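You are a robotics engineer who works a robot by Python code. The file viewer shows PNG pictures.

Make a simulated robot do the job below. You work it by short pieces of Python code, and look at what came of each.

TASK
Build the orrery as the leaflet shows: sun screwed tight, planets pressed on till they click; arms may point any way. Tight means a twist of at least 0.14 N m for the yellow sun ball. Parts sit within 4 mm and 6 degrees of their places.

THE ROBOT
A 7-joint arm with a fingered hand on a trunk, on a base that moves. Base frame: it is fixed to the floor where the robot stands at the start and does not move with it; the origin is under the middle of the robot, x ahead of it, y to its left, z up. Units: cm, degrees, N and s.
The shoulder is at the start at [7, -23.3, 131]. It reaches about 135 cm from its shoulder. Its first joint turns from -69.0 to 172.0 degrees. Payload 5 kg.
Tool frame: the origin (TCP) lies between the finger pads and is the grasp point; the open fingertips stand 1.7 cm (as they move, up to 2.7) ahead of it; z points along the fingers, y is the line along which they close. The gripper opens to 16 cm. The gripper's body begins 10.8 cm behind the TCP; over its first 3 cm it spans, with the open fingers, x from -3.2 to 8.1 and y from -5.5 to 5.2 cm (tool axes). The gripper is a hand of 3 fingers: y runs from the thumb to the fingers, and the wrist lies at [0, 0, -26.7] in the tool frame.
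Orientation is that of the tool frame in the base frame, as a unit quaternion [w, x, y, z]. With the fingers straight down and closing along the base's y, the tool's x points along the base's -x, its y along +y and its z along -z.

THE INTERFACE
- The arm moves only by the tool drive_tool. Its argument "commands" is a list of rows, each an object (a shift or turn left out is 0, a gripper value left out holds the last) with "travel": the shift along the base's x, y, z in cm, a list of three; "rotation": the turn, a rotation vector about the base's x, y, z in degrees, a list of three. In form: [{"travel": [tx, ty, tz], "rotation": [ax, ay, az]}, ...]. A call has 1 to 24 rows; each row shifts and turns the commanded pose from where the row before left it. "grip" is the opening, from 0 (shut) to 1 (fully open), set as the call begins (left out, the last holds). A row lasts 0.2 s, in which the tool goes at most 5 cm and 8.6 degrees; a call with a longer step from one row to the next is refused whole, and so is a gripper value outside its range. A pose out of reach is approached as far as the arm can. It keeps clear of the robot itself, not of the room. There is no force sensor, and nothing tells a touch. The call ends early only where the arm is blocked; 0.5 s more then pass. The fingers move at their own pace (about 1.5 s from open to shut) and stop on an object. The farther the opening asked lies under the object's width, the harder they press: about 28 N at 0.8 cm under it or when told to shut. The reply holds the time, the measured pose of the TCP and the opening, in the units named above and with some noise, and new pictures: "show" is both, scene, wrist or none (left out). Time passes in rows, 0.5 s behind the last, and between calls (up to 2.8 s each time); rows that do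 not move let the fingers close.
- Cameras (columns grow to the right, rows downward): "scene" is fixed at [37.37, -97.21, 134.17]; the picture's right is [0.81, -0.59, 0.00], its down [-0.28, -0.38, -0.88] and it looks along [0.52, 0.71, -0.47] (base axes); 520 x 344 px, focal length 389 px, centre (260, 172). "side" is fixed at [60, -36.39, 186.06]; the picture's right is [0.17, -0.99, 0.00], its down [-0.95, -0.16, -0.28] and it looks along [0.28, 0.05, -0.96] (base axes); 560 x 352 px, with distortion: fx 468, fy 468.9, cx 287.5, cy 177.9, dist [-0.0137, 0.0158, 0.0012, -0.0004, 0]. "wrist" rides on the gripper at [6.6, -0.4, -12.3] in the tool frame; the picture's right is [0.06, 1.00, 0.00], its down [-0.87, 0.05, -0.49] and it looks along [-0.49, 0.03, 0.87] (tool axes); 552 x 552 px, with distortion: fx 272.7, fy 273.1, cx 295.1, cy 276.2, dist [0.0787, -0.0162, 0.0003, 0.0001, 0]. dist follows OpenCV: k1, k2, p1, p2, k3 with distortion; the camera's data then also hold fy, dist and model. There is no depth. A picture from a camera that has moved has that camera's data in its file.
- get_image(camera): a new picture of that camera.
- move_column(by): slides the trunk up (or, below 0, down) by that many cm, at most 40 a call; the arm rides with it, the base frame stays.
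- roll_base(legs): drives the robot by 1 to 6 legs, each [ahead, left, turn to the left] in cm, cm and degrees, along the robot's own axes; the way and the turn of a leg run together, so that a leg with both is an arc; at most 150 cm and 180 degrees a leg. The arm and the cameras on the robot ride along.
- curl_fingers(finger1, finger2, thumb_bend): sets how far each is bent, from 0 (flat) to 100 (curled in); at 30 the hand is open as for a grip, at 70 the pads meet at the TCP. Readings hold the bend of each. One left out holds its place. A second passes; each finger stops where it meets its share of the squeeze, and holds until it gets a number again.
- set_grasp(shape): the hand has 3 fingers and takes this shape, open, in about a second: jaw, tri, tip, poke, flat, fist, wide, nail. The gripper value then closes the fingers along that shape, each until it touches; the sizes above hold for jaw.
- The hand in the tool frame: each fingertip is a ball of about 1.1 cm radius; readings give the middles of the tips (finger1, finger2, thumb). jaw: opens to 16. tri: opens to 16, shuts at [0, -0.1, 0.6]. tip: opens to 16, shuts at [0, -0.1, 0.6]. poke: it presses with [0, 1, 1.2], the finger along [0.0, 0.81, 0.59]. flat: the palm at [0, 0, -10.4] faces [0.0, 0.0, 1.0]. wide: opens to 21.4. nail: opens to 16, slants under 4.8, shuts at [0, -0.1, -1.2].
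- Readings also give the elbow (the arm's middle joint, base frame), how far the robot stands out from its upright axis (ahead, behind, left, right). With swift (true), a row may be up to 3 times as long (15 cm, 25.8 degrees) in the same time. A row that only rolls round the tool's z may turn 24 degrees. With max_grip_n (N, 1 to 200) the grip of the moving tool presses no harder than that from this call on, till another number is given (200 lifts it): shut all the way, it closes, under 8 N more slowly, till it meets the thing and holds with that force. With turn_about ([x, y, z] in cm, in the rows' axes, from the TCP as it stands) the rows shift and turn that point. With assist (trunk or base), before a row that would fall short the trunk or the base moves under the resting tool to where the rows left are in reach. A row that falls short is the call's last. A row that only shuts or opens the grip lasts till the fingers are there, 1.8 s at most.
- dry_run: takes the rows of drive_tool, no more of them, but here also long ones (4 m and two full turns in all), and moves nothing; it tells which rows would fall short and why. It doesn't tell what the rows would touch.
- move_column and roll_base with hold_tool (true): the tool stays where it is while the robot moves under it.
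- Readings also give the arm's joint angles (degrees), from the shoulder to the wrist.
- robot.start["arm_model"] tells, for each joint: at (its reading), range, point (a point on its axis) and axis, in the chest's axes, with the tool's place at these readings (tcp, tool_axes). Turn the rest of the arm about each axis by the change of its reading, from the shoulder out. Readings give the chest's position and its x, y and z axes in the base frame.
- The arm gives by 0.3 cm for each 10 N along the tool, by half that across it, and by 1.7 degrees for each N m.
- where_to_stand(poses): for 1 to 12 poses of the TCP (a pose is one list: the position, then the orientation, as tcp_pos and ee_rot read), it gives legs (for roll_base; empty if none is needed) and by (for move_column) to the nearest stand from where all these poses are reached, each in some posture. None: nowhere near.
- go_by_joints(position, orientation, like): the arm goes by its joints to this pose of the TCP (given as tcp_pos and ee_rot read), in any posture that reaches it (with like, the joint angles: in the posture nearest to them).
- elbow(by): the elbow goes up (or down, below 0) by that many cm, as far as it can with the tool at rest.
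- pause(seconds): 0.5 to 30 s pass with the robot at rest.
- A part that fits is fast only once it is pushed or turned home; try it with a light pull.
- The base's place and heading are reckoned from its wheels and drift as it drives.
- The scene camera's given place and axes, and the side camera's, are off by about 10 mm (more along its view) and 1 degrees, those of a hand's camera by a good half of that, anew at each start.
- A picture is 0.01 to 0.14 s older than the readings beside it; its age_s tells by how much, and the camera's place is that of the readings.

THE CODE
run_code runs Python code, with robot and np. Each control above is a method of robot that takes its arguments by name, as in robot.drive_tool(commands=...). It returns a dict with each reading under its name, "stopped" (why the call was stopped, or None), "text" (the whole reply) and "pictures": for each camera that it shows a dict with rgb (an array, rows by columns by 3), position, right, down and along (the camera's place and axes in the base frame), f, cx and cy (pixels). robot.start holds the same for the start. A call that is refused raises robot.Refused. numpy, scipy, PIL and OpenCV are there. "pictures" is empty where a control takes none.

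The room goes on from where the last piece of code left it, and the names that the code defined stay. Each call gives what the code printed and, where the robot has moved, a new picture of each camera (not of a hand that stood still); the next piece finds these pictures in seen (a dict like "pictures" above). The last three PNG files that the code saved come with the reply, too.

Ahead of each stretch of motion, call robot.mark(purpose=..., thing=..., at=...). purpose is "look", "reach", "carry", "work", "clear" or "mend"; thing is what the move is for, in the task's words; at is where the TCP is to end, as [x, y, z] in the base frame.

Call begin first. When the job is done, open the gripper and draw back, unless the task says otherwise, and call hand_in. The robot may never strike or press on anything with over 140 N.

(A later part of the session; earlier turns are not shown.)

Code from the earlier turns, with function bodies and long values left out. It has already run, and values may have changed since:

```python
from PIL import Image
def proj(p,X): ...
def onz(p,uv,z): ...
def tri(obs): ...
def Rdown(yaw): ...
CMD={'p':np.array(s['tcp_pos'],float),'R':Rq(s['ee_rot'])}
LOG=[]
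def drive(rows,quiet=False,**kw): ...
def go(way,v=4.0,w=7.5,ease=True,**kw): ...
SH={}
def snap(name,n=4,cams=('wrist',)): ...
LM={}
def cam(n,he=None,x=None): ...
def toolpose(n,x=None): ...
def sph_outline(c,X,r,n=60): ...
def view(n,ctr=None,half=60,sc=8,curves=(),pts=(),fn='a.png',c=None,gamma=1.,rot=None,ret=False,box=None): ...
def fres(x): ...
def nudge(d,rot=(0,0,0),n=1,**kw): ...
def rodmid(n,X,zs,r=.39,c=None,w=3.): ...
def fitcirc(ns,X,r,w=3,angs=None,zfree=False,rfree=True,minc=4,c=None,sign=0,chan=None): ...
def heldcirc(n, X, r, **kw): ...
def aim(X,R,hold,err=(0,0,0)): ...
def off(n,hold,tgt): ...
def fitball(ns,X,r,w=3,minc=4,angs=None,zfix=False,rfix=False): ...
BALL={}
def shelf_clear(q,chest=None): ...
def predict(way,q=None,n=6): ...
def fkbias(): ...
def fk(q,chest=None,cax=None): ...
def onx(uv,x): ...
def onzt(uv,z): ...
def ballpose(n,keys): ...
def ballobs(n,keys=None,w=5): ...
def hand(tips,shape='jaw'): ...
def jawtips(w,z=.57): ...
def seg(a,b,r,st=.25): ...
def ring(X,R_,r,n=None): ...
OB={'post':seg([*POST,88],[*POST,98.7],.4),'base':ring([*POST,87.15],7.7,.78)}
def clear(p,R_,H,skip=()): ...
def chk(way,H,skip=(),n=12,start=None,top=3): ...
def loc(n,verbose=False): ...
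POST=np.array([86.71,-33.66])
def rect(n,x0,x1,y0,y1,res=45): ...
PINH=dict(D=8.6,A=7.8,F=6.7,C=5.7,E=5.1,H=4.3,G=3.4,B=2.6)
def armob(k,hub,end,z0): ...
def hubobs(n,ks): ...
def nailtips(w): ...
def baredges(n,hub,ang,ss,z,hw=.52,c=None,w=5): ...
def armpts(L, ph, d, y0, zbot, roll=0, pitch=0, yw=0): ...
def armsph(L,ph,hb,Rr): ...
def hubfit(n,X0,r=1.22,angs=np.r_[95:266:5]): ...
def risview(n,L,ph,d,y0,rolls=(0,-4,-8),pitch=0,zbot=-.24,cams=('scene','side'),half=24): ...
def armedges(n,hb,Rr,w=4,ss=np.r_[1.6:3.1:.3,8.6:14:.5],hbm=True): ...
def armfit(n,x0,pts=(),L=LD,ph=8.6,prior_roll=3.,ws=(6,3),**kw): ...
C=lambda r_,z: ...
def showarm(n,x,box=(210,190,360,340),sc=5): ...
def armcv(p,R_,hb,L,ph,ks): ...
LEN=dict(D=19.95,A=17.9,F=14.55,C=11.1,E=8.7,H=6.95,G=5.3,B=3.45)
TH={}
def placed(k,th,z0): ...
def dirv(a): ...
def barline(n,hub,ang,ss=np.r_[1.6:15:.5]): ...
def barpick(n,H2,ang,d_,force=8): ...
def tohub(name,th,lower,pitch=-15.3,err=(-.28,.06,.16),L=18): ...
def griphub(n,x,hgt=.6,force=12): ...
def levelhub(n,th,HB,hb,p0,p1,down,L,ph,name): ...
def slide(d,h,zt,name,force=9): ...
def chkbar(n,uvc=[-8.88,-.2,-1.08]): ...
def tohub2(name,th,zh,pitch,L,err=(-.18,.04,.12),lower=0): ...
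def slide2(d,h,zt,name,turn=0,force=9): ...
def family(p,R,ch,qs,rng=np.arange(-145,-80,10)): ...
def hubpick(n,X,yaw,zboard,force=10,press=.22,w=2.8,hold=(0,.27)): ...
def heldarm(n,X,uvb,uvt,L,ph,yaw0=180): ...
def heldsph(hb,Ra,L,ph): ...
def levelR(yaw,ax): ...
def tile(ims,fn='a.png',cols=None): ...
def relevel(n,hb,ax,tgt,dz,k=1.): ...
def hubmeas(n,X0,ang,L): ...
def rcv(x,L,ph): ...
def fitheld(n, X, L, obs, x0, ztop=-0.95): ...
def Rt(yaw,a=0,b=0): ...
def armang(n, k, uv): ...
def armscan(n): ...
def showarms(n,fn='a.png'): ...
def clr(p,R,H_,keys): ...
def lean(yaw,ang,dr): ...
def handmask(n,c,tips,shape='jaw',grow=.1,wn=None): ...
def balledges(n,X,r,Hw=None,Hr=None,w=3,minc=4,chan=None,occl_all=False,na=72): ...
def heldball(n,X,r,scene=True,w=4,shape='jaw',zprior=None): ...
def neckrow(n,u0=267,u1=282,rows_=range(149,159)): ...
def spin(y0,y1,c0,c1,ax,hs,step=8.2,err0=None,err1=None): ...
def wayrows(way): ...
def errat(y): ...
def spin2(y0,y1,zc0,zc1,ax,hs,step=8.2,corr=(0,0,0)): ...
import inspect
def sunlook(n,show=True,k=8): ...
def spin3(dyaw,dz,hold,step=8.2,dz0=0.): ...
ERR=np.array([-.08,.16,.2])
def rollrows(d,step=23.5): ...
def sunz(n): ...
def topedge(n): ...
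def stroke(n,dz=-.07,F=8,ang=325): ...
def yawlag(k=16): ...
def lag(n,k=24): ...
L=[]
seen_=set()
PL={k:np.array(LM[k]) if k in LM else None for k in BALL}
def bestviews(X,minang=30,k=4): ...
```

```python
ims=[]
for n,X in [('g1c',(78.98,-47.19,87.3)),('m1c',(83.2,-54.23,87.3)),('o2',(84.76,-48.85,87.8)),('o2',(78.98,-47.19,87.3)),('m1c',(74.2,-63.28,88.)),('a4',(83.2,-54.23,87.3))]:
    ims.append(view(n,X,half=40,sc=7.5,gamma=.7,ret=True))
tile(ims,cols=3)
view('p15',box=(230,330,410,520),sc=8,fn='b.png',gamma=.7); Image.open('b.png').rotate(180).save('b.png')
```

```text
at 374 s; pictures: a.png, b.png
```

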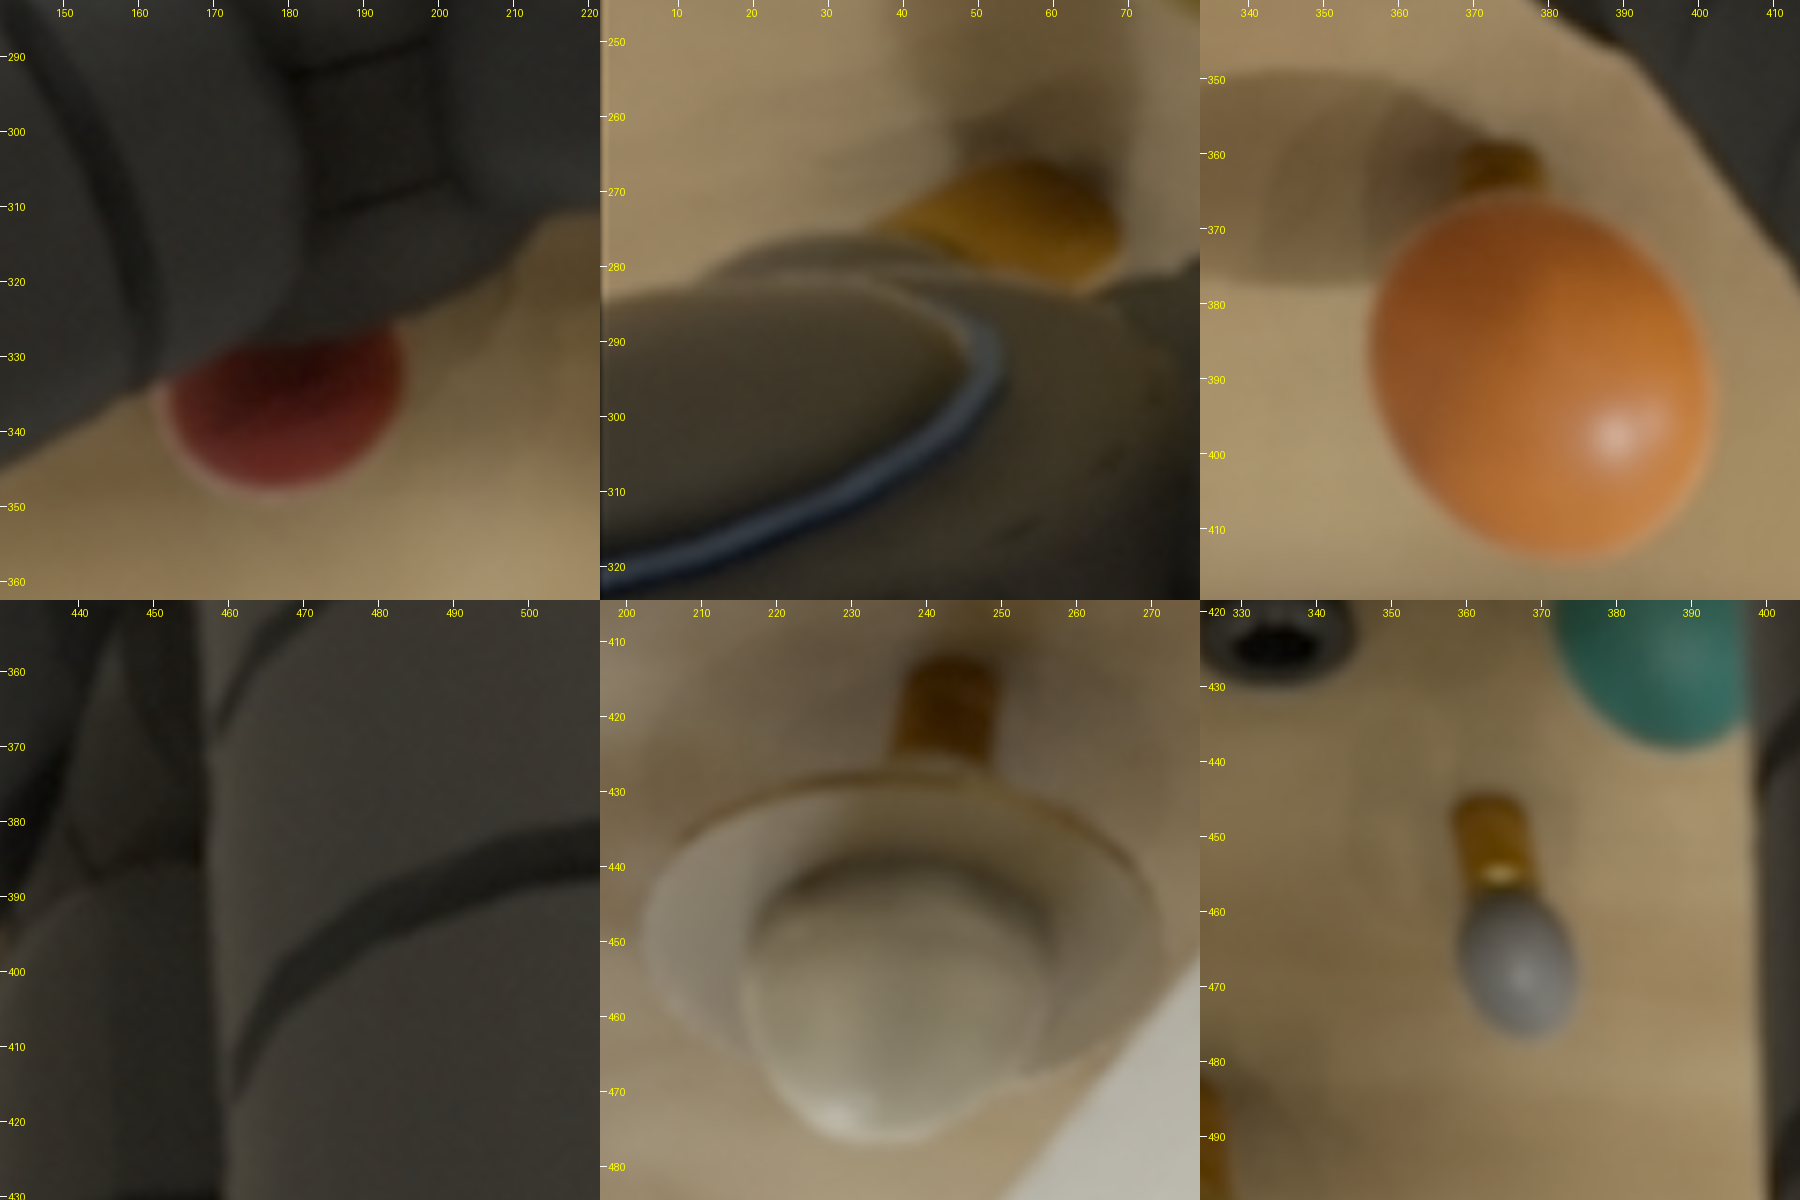

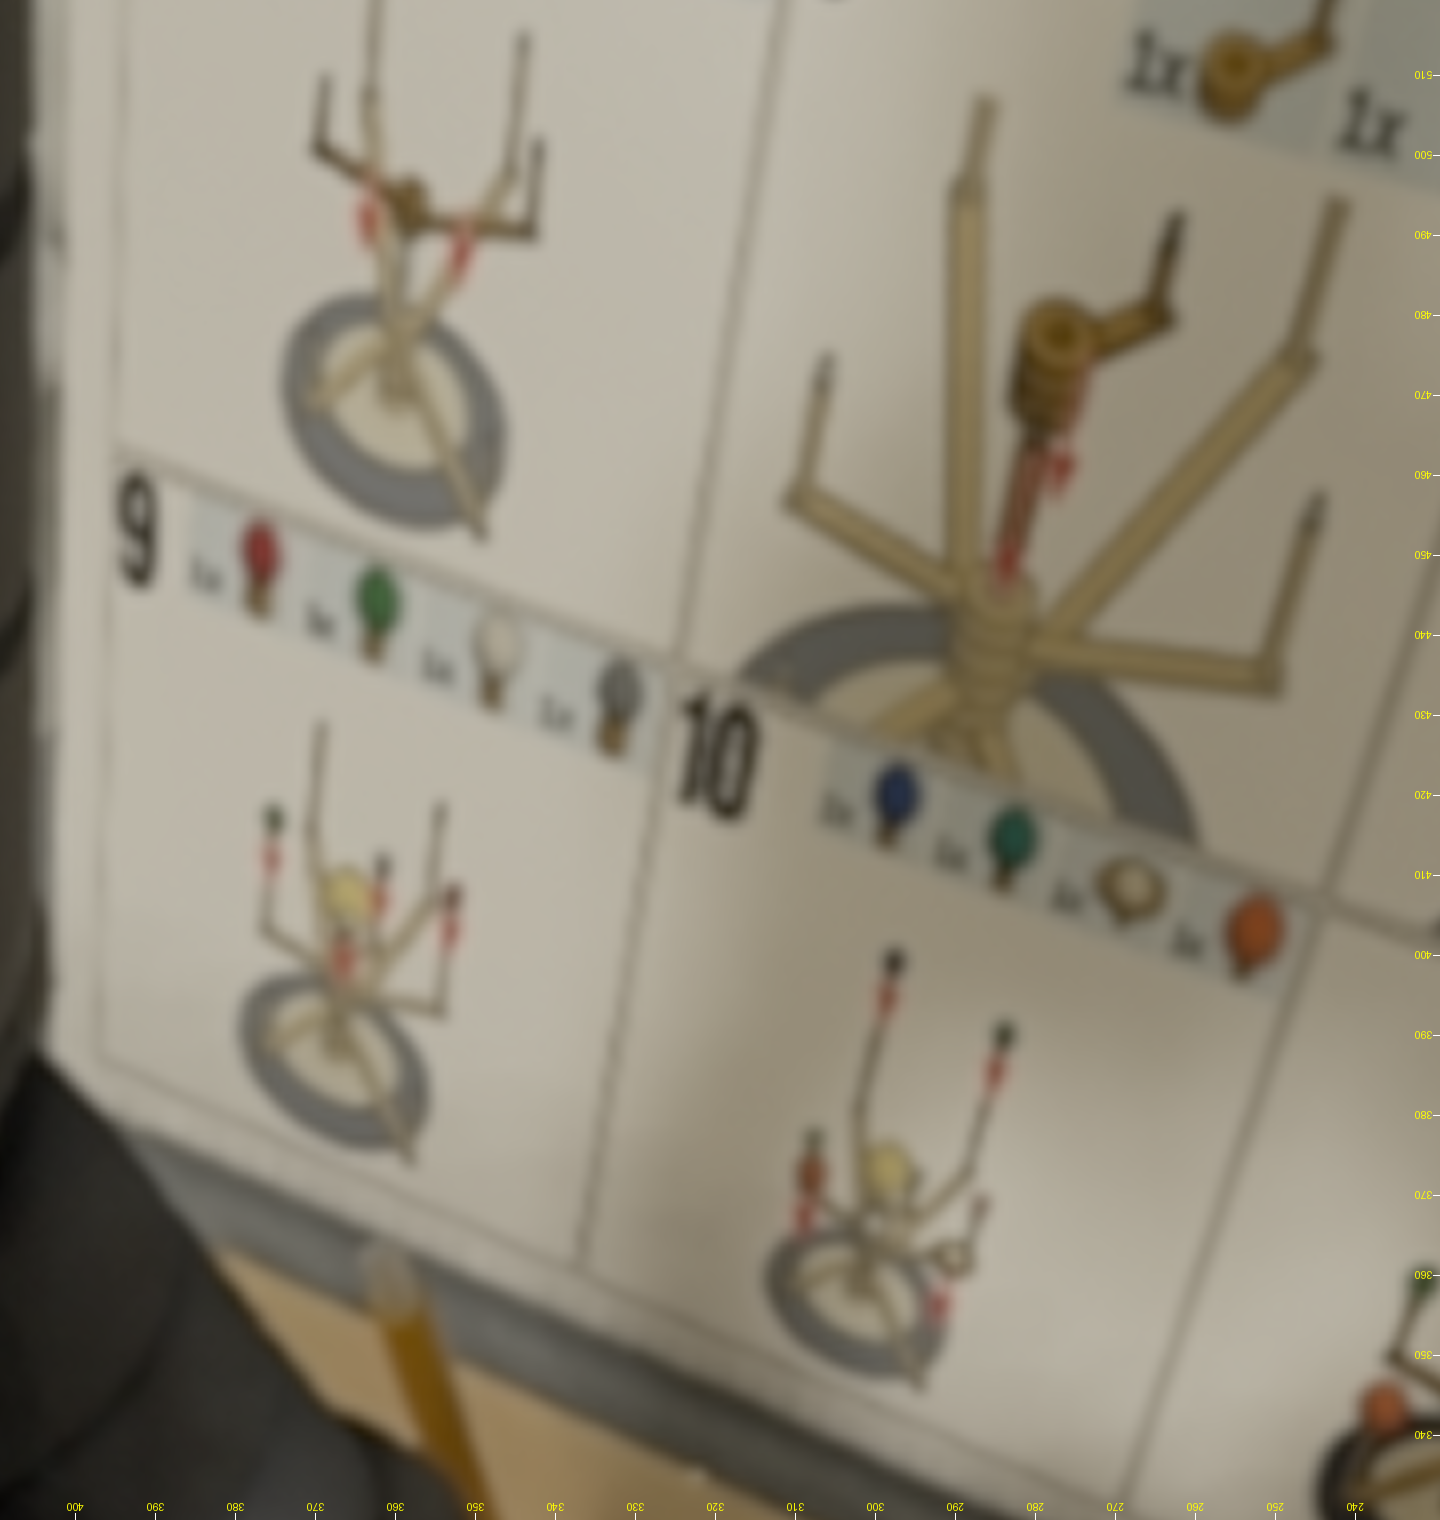

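```python
tgt=CMD['p']+np.array([-.6,-1.2,4.2])
robot.mark(purpose='clear',thing='yellow sun ball',at=[float(x) for x in tgt])
drive([{'travel':[0,0,0]}]+wayrows([(CMD['p']+[0,0,1.2],CMD['R']),(CMD['p']+[0,-.1,3.2],CMD['R']),(tgt,CMD['R'])]),grip=.35)
snap('q0',8,('wrist',)); snap('q0',16,('scene','side')); loc('q0')
X_,Y_=heldball('q0',CMD['R'].inv().apply(np.array([86.6,-33.66,100.9])-CMD['p']-ERR),2.0)
tile([view('q0',box=(130,30,480,330),sc=3,gamma=.7,ret=True,curves=[sph_outline(cam('q0'),Y_,2.0)]),view('q0_scene',box=(180,130,320,230),sc=6,gamma=.7,ret=True)])
```

```text
t 375.8 cmd [ 86.19 -35.02 105.38] tcp [86.11, -34.89, 105.51] err [-0.08  0.13  0.13] rot err [ 0.02 -0.23  0.44] yaw 10.4 grip 5.58 jaw
   q [117.5, 38.3, -123.9, 87.2, -74.9, 21.4, 35.1] tips [[1.59, 3.88, 0.64], [-1.48, 3.8, 0.62], [-0.02, -4.13, 0.52]] bend [56.0, 56.0, 56.0] chest [0.66, -0.62, 130.86]
q0 feats 80 3 tool [ 86.24 -34.89 105.6 ] -cmd [0.05 0.13 0.22] rot-cmd [ 0.03 -0.24  0.4 ]
q0 ball in tool [-0.759  1.298  4.707] world [ 86.77  -33.477 100.898] n [72, 72] err 0.023
at 376 s; pictures: scene, wrist, side, a.png
```

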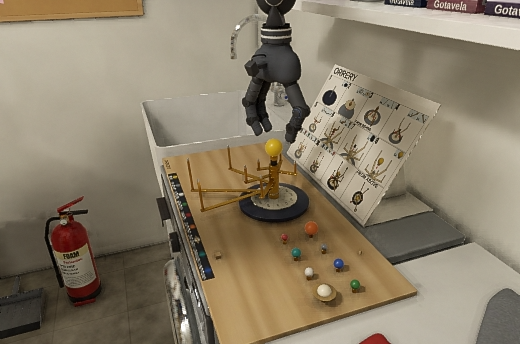

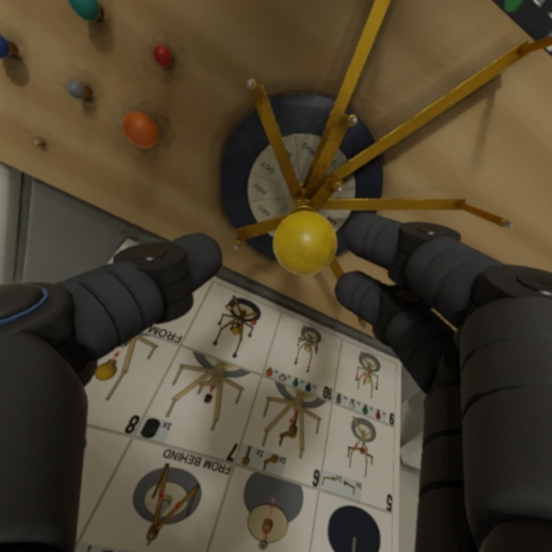

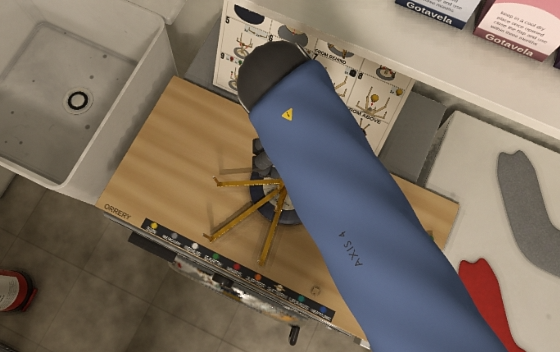

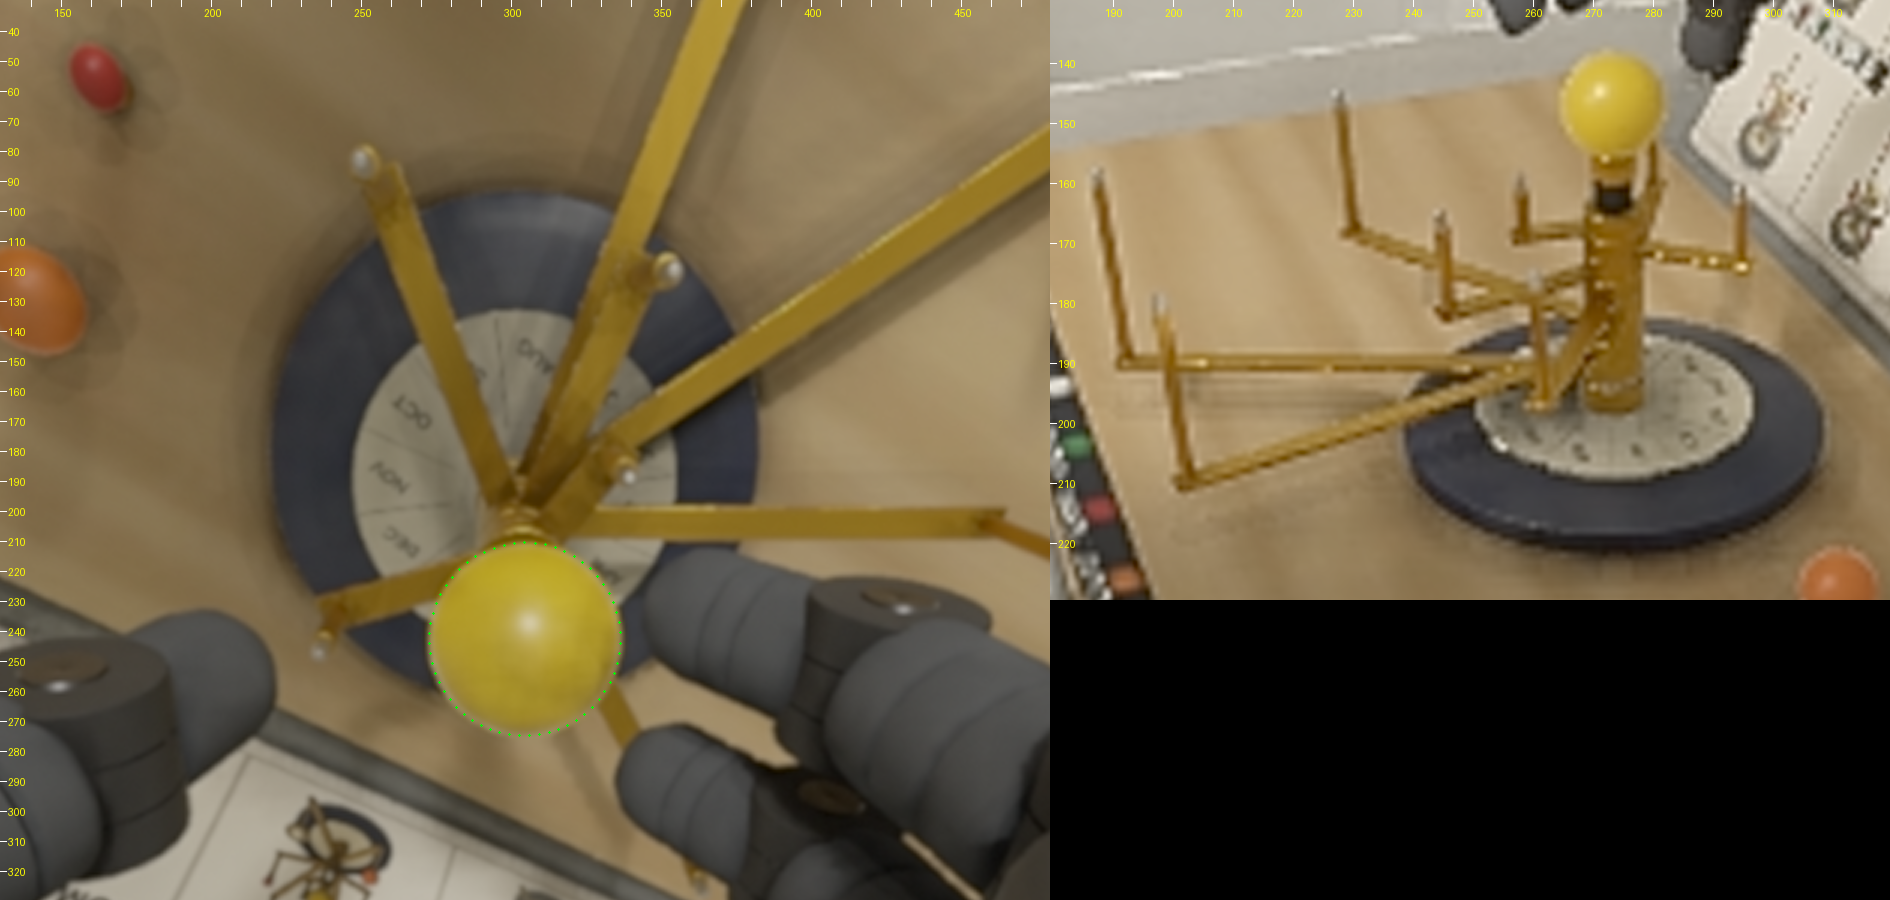

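```python
ims=[]
for u in [(251,83),(353,120),(339,187),(236,245),(505,223),(362,323)]:
    ims.append(view('q0',u,half=18,sc=16,gamma=.8,ret=True))
tile(ims,cols=3)
```

```text
at 376 s; pictures: a.png
```

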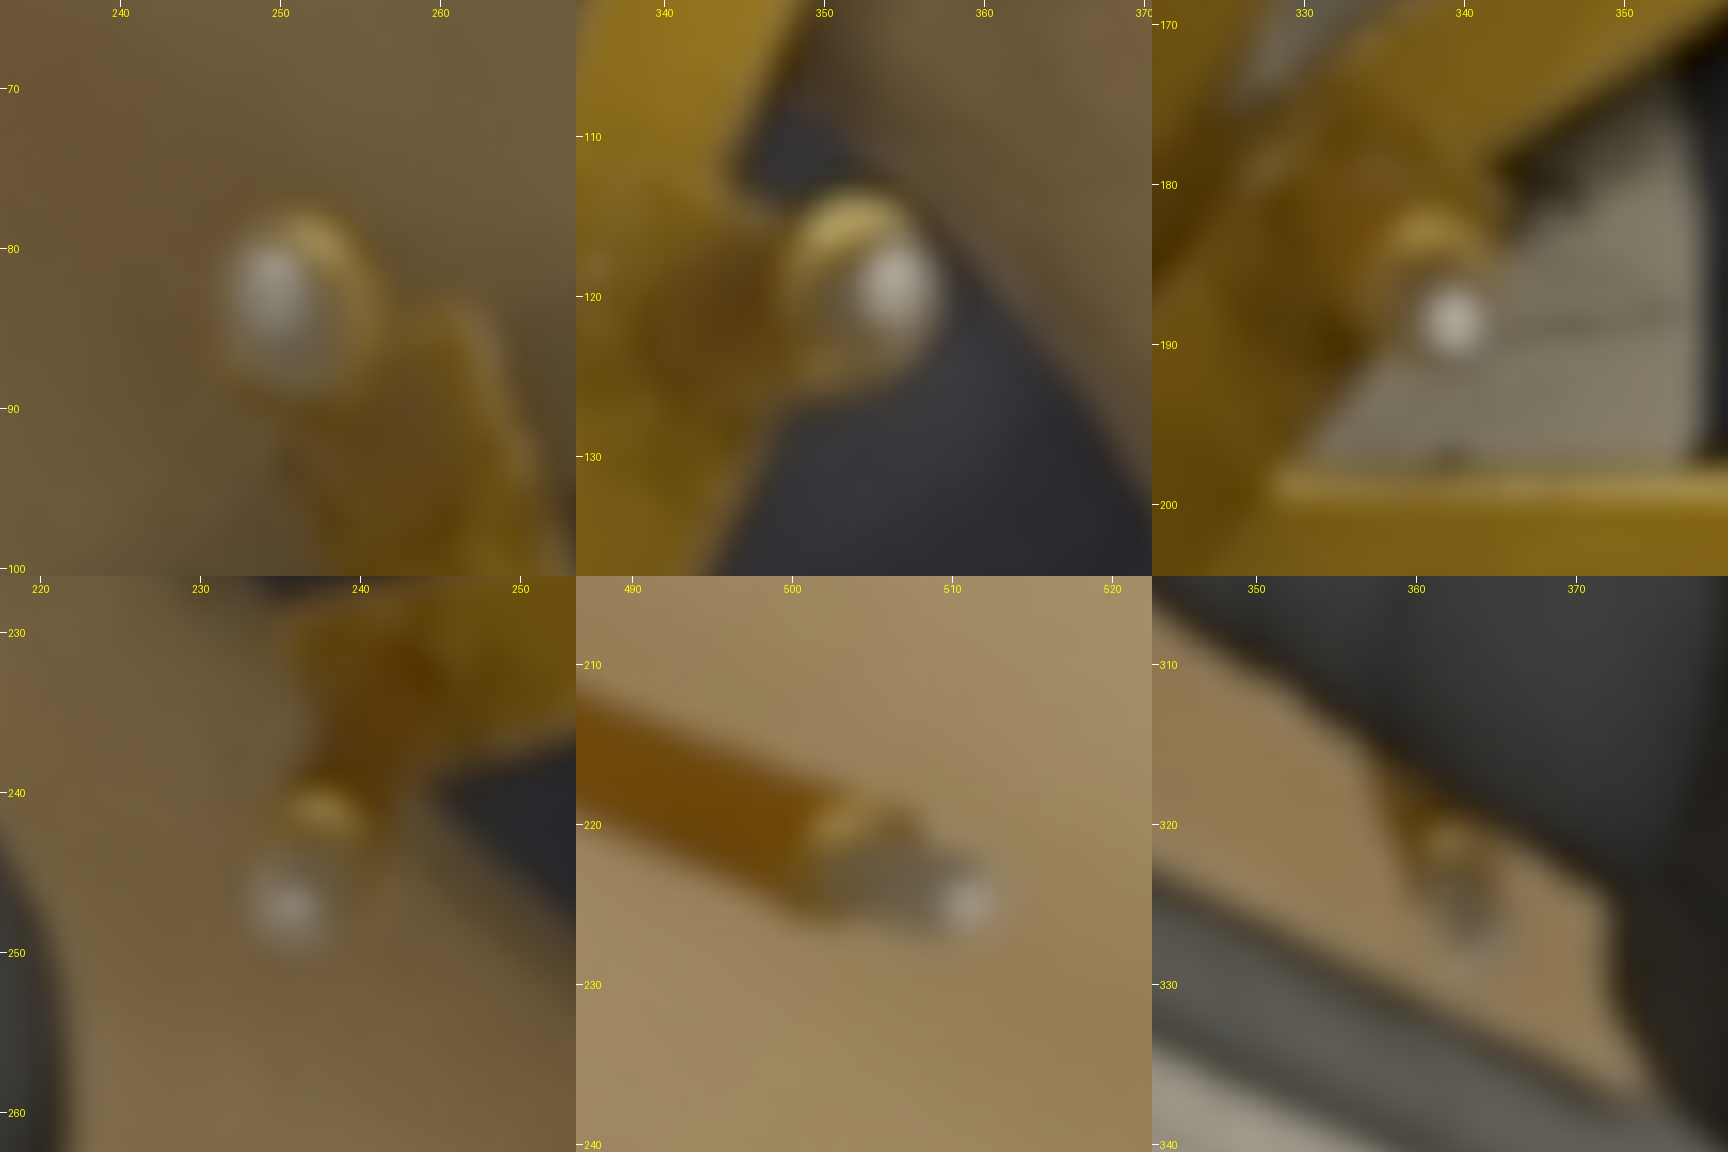

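```python
W0=dict(E=(249.4,82.4),H=(354.3,119.6),B=(339.2,188.7),G=(235.6,247.3),F=(511,224.8),C=(363.8,327))
S0=dict(D=(187.5,158),A=(198,179),F=(228,145),H=(245,165),B=(258,159),E=(261,175.5),G=(294.7,160))
POST2=np.array([86.75,-33.48])
for k in 'EHBGF':
    X,e=tri([(cam('q0'),W0[k]),(cam('q0_scene'),S0[k])]); d=X[:2]-POST2; print(k,X.round(2),e,'r',np.linalg.norm(d).round(2),LEN[k],'th',np.degrees(np.arctan2(d[1],d[0])).round(1)%360)
L=[]
for n,q in SH.items():
    if n.endswith('_scene') or n.endswith('_side') or n=='t' or q['r']['t']<125: continue
    c=cam(n)
    for k,t0 in dict(D=100,A=127,F=155,C=175,E=192,H=208,G=231,B=254).items():
        if q['r']['t']<t0: continue
        X=np.array([*POST,97.9])+dirv(TH[k])*(LEN[k]+.3); u=proj(c,X)[0]; d=X-c['position']; a=np.degrees(np.arccos(-d[2]/np.linalg.norm(d)))
        if d@c['along']>3 and 20<u[0]<532 and 20<u[1]<532 and a>40: L.append((round(float(np.linalg.norm(d)),1),n,k,u.round().tolist(),round(a)))
L=sorted(L)[:12]; print(L)
tile([view(l[1],l[3],half=35,sc=6.5,gamma=.7,ret=True) for l in L],cols=4)
```

```text
E [ 79.48 -38.52  98.12] [1.5, 0.4] r 8.85 8.7 th 214.7
H [ 79.72 -32.25  98.05] [1.0, 0.2] r 7.14 6.95 th 170.1
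B [ 83.56 -31.88  98.26] [0.3, 0.1] r 3.57 3.45 th 153.3
G [ 89.2  -37.97  98.66] [0.5, 0.2] r 5.11 5.3 th 298.7
F [ 83.44 -19.04  97.38] [1.4, 0.3] r 14.81 14.55 th 102.9
[(14.3, 'l6', 'H', [430.0, 382.0], 57), (14.4, 'l5', 'E', [501.0, 238.0], 45), (14.4, 'm5', 'G', [262.0, 388.0], 52), (15.4, 'l4', 'E', [483.0, 230.0], 42), (15.5, 'm4', 'E', [69.0, 231.0], 42), (15.8, 'l5', 'H', [403.0, 340.0], 49), (16.2, 'm4', 'G', [264.0, 348.0], 45), (16.5, 'n7', 'G', [238.0, 335.0], 43), (16.7, 'l4', 'H', [396.0, 326.0], 47), (16.9, 'm4', 'C', [530.0, 264.0], 47), (17.1, 'm3', 'G', [265.0, 336.0], 43), (17.2, 'l3', 'H', [386.0, 317.0], 43)]
at 376 s; pictures: a.png
```

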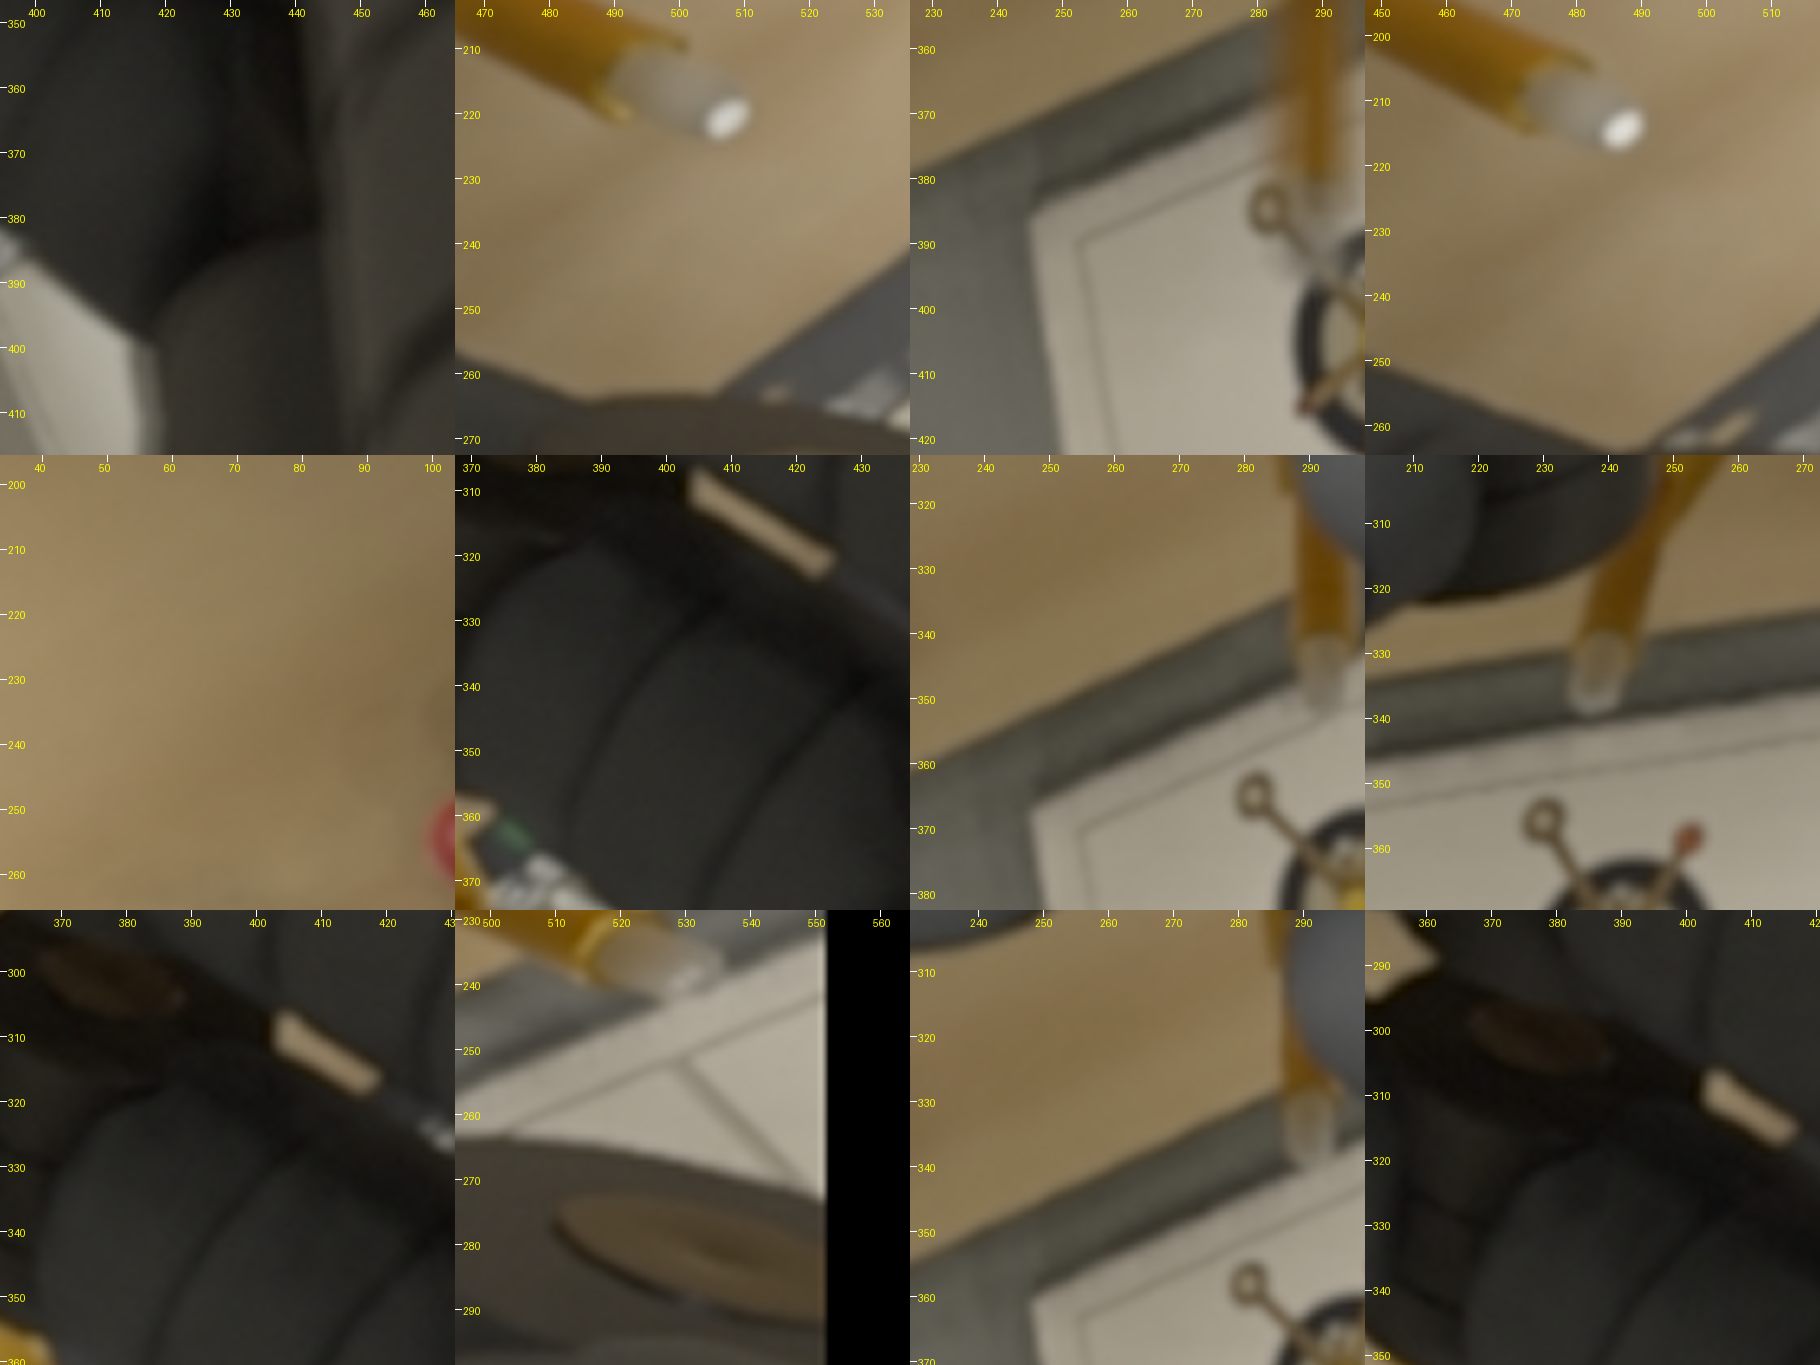

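```python
POST_old=POST.copy() if hasattr(POST,'copy') else POST
PIN={'E':np.array([79.48,-38.52,98.12]),'H':np.array([79.72,-32.25,98.05]),'B':np.array([83.56,-31.88,98.26]),'G':np.array([89.2,-37.97,98.6]),'F':np.array([83.44,-19.04,97.4])}
for k,uv,r_ in (('D',(187.5,158),20.3),('A',(198,179),18.3)):
    c=cam('q0_scene'); best=None
    for z in np.arange(96,99,.02):
        X=onz(c,uv,z); X=np.array(X).reshape(-1)[:3]; e=abs(np.linalg.norm(X[:2]-POST2)-r_)
        if best is None or e<best[0]: best=(e,X)
    print(k,best)
c=cam('q0'); X=np.array(onz(c,W0['C'],97.8)).reshape(-1)[:3]; print('C',X,np.linalg.norm(X[:2]-POST2))
f=SH['q0_side']['f32']; view('q0_side',box=(190,160,310,280),sc=9,gamma=.8)
```

```text
D (np.float64(0.0004654483435579948), array([ 72.062, -19.466,  97.16 ]))
A (np.float64(0.002155155115872276), array([ 68.562, -31.435,  97.82 ]))
C [ 94.581 -25.859  97.8  ] 10.927502938634653
at 376 s; pictures: a.png
```

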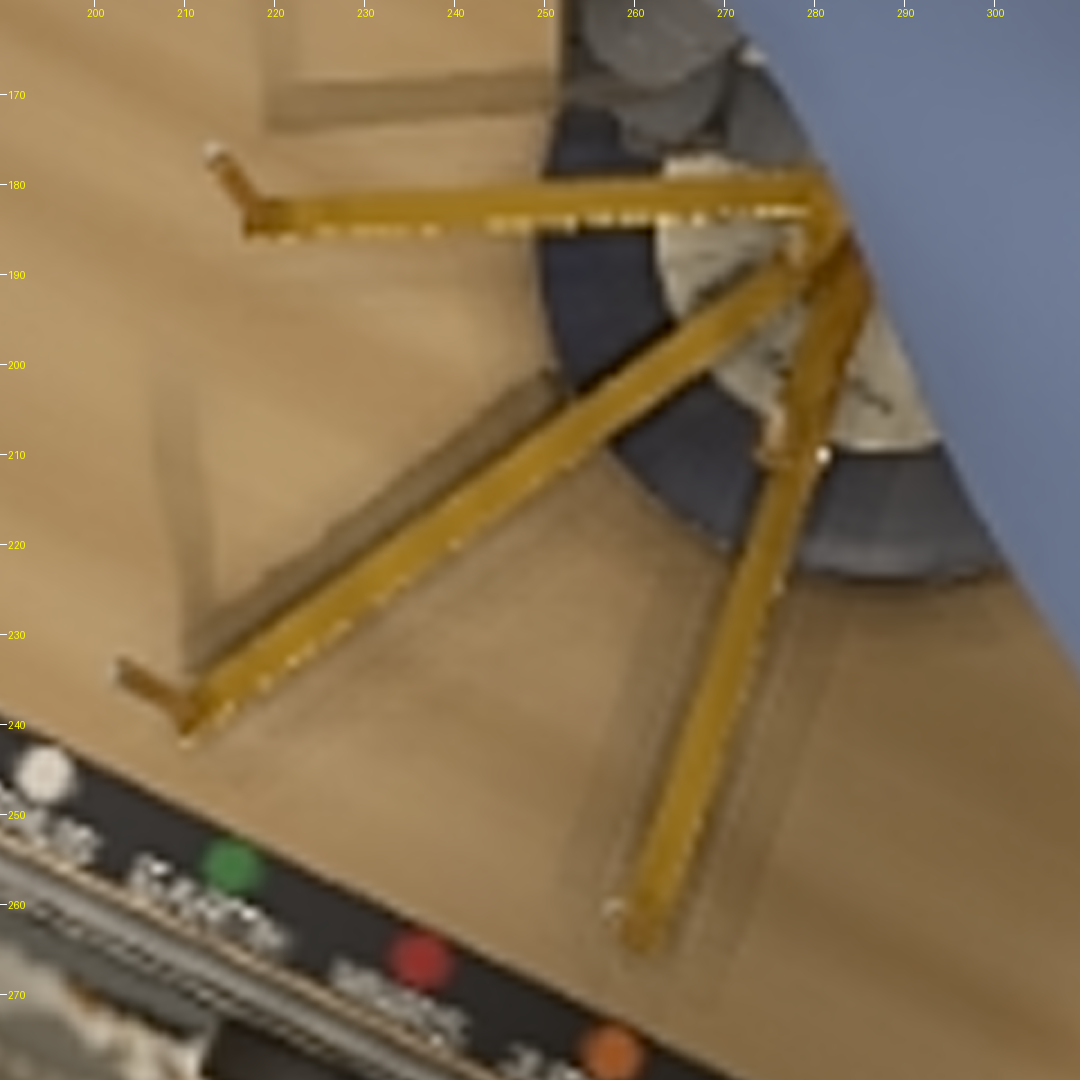

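```python
for k,uv in dict(F=(213,176),D=(202.3,234.3),A=(257.7,260.5)).items():
    X,e=tri([(cam('q0_side'),uv),(cam('q0_scene'),S0[k])]); d=X[:2]-POST2; print(k,X.round(2),e,'r',np.linalg.norm(d).round(2),LEN[k],'th',np.degrees(np.arctan2(d[1],d[0])).round(1)%360)
    if k!='F': PIN[k]=X
PIN['C']=np.array([94.8,-25.8,97.7])
def setob():
    OB['post']=seg([*POST2,88],[*POST2,96.7],1.25); OB['neck']=seg([*POST2,96.7],[*POST2,99],.77); OB['sun']=np.array([[*POST2,100.9,2.0]])
    for k,X in PIN.items():
        z0=89.5+.9*'DAFCEHGB'.index(k); d=X[:2]-POST2; e=X[:2]-d/np.linalg.norm(d)*.04*PINH[k]
        OB['arm'+k]=seg([*POST2,z0+.2],[*e,X[2]-PINH[k]+.1],.4); OB['ris'+k]=seg([*e,X[2]-PINH[k]+.2],X-[0,0,.2],.3)
setob()
RAD=dict(mer=.63,mars=.63,ven=.79,ear=.79,ura=.89,nep=.89,jup=1.34,sat=1.15); ARM=dict(mer='B',ven='G',ear='H',mars='E',jup='C',sat='F',ura='A',nep='D')
def vgrip(r,el=10):
    d=(r+1.1)*np.cos(np.radians(el)); f=np.sqrt(d*d-2.25); tot=f+d; fy=tot/2-.075; ty=-tot/2-.075
    return np.array([0,ty+d,.55+(r+1.1)*np.sin(np.radians(el))]),[[1.5,fy,.57],[-1.5,fy,.57],[0,ty,.49]],tot-2.3
for pl in ('ven','mars','mer','ear'):
    h,t,w=vgrip(RAD[pl]); H=hand(t); X=PIN[ARM[pl]]; print(pl,h.round(2),round(w,2)); out=[]
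    for yaw in range(-120,211,15):
        R=Rdown(yaw); m={}
        for dz in (.3,-.3,-.75):
            for k,v in clear(X+[0,0,RAD[pl]+.85+dz]-R.apply(h),R,H,skip=('ris'+ARM[pl],)).items(): m[k]=min(m.get(k,9),v)
        k=min(m,key=m.get); out.append(f'{yaw}:{k}{m[k]:.2f}')
    print('  place',' '.join(out)); out=[]
    H=hand(jawtips(w+1.4))
    for yaw in range(-120,211,15):
        R=Rdown(yaw); m=clear(LM[pl]-R.apply(h),R,H,skip=(pl,)); k=min(m,key=m.get); out.append(f'{yaw}:{k}{m[k]:.2f}')
    print('  pick',' '.join(out))
```

```text
F [ 83.55 -18.97  97.3 ] [0.0, 0.0] r 14.85 14.55 th 102.4
D [ 72.01 -19.36  97.12] [0.5, 0.4] r 20.41 19.95 th 136.2
A [ 68.86 -30.7   97.4 ] [0.3, 0.2] r 18.11 17.9 th 171.2
ven [0.   0.3  0.88] 0.66
  place -120:sun-0.21 -105:sun0.47 -90:sun1.17 -75:sun1.07 -60:sun0.64 -45:sun0.25 -30:sun-0.36 -15:sun-0.99 0:sun-1.33 15:sun-1.12 30:sun-0.62 45:sun-1.20 60:sun-1.31 75:sun-0.88 90:sun-0.23 105:sun0.35 120:sun0.72 135:sun1.15 150:sun1.04 165:sun0.34 180:sun-0.32 195:sun-0.83 210:sun-1.01
  pick -120:sat0.88 -105:nep1.35 -90:nep0.91 -75:nep0.92 -60:sat0.70 -45:sat0.05 -30:sat-0.38 -15:sat-0.50 0:sat-0.29 15:sat0.23 30:sat0.94 45:ura1.46 60:nep1.14 75:nep0.98 90:sat0.70 105:sat0.12 120:sat-0.31 135:sat-0.43 150:sat-0.27 165:sat0.02 180:sat-0.34 195:sat-0.43 210:sat-0.23
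mars [0.   0.37 0.85] 0.21
  place -120:sun3.28 -105:sun2.64 -90:sun2.19 -75:sun2.11 -60:sun2.39 -45:sun2.24 -30:sun2.09 -15:sun2.33 0:sun2.85 15:risH2.98 30:risH2.89 45:risH3.04 60:risH3.25 75:risH3.43 90:sun2.82 105:sun2.07 120:sun1.69 135:sun1.78 150:sun2.31 165:sun3.14 180:risH3.08 195:risH3.21 210:risH3.52
  pick -120:jup0.34 -105:jup0.79 -90:jup0.30 -75:jup0.27 -60:jup0.70 -45:jup1.29 -30:ura0.87 -15:ura0.70 0:ura0.92 15:ura1.45 30:jup1.79 45:jup1.09 60:jup0.55 75:jup0.36 90:jup0.61 105:jup1.18 120:ura0.93 135:ura0.65 150:ura0.75 165:ura1.17 180:ura0.71 195:ura0.68 210:jup0.63
mer [0.   0.37 0.85] 0.21
  place -120:sun-1.73 -105:sun-2.16 -90:sun-2.75 -75:sun-2.39 -60:sun-1.74 -45:sun-1.24 -30:sun-0.88 -15:sun-0.52 0:sun-0.10 15:sun-0.68 30:sun-1.38 45:sun-2.04 60:sun-2.46 75:sun-2.28 90:sun-1.69 105:sun-0.99 120:sun-0.32 135:sun-0.34 150:sun-0.73 165:sun-1.08 180:sun-1.49 195:sun-2.09 210:sun-2.71
  pick -120:ura1.18 -105:ura1.01 -90:ura1.23 -75:jup0.82 -60:jup0.25 -45:jup-0.12 -30:jup0.00 -15:jup0.45 0:jup-0.06 15:jup-0.08 30:jup0.34 45:ura0.91 60:ura1.00 75:ura1.42 90:ura0.96 105:ura0.93 120:nep0.89 135:nep0.60 150:jup0.19 165:jup-0.00 180:jup0.26 195:nep0.63 210:nep0.97
ear [0.   0.3  0.88] 0.66
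  place -120:sun0.38 -105:sun0.72 -90:sun0.56 -75:sun0.36 -60:sun0.60 -45:risB0.93 -30:risB0.92 -15:risB1.04 0:risB1.32 15:risB1.72 30:risB2.17 45:sun1.42 60:sun0.71 75:sun0.31 90:sun0.39 105:risB0.91 120:risB1.12 135:risB1.48 150:risB1.91 165:risB2.05 180:risB1.61 195:risB1.23 210:sun0.99
  pick -120:sat0.07 -105:sat-0.07 -90:sat0.12 -75:sat0.62 -60:nep0.89 -45:nep0.60 -30:nep0.71 -15:nep1.13 0:nep0.67 15:sat0.61 30:sat0.13 45:sat-0.07 60:sat0.08 75:sat0.40 90:sat0.04 105:sat-0.06 120:sat0.18 135:sat0.69 150:nep0.83 165:nep0.66 180:nep0.89 195:nep1.41 210:sat1.19
at 376 s; pictures: none, as the robot has not moved
```

```python
ERRP=np.array([-.13,.1,.17])
pl='ven'; hv,tv,wv=vgrip(RAD[pl]); Rg=Rdown(-95); pg=LM[pl]-Rg.apply(hv)-ERRP
way=[(np.array([81.5,-46,103.5]),Rdown(-35)),(pg+[.5,1.5,6.5],Rdown(-88)),(pg+[0,0,2.6],Rg)]
chk(way,hand(jawtips(5.6)),skip=()); predict(way+[(pg,Rg),(PIN['G']+[0,0,4],Rdown(-88)),(PIN['G']+[0,0,1.8],Rdown(-88))])
```

```text
-> [ 81.5 -46.  103.5] [('sun', 0.37), ('neck', 3.49), ('risG', 4.82)]
 -> [ 76.2 -56.5  95.1] [('nep', 4.89), ('ura', 5.36), ('risE', 5.41)]
 -> [ 75.7 -58.   91.2] [('nep', 1.41), ('ven', 2.91), ('sat', 3.39)]
[ 81.5 -46.  103.5] -35 q [ 117.   50. -123.   91.  -78.   17.   73.] err 0.0 shelf 6.9
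[ 76.2 -56.5  95.1] -88 q [ 112.   60. -122.   92.  -77.   10.  118.] err 0.0 shelf 8.5
[ 75.7 -58.   91.2] -95 q [ 109.   61. -122.   91.  -74.    9.  124.] err 0.0 shelf 10.6
[ 75.7 -58.   88.6] -95 q [ 107.   61. -123.   91.  -72.    8.  124.] err 0.0 shelf 10.6
[ 89.2 -38.  102.6] -88 q [ 110.   39. -117.   80.  -79.   18.  126.] err 0.0 shelf 2.9
[ 89.2 -38.  100.4] -88 q [ 109.   39. -118.   80.  -77.   17.  127.] err 0.0 shelf 2.9
at 376 s; pictures: none, as the robot has not moved
```

```python
way=[(np.array([84.6,-39.5,105.8]),Rdown(-5)),(np.array([81.,-47,103.]),Rdown(-42)),(pg+[.5,1.5,6.5],Rdown(-86)),(pg+[0,0,2.6],Rg)]
chk(way,hand(jawtips(5.6)),skip=())
robot.mark(purpose='reach',thing='Venus (white planet)',at=[float(x) for x in pg])
go(way,v=4,w=8.2,grip=(wv+1.4)/16)
def lookpick(n,pl,Rg,h,show=True):
    snap(n,8,('wrist',)); snap(n,10,('scene',)); loc(n); p,R_=toolpose(n)
    X_,Y_=heldball(n,R_.inv().apply(LM[pl]-p),RAD[pl])
    d=Y_-(p+R_.apply(h)); print('ball - hold point',d.round(3),'LM',LM[pl].round(2))
    if show: tile([view(n,Y_,half=70,sc=6,gamma=.7,ret=True,curves=[sph_outline(cam(n),Y_,RAD[pl])]),view(n+'_scene',Y_,half=28,sc=15,gamma=.7,ret=True,curves=[sph_outline(cam(n+'_scene'),Y_,RAD[pl])])])
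    return d,Y_
d,Y_=lookpick('q1',pl,Rg,hv)
```

```text
-> [ 84.6 -39.5 105.8] [('sun', 1.02), ('neck', 4.14), ('risB', 5.4)]
 -> [ 81. -47. 103.] [('sun', 2.02), ('neck', 4.87), ('risE', 5.25)]
 -> [ 76.2 -56.5  95.1] [('nep', 4.91), ('ura', 5.3), ('ven', 5.74)]
 -> [ 75.7 -58.   91.2] [('nep', 1.41), ('ven', 2.91), ('sat', 3.39)]
t 379.0 cmd [ 75.71 -58.    91.24] tcp [75.43, -57.74, 91.5] err [-0.28  0.26  0.26] rot err [-0.07  0.25  0.38] yaw -94.6 grip 2.01 jaw
   q [110.8, 60.3, -125.2, 91.7, -73.0, 9.3, 124.3] tips [[1.53, 2.13, 0.64], [-1.53, 2.11, 0.64], [0.01, -2.09, 0.52]] bend [65.0, 65.0, 65.0] chest [0.58, -0.76, 130.8]
q1 feats 0 3 tool [ 75.64 -57.6   91.34] -cmd [-0.07  0.41  0.1 ] rot-cmd [-0.17  0.08  0.36]
q1 ball in tool [-0.257  0.378  3.517] world [ 75.987 -57.896  87.824] n [72, 72] err 0.017
ball - hold point [ 0.049 -0.27  -2.638] LM [ 75.88 -57.93  87.93]
at 379 s; pictures: scene, wrist, side, a.png
```

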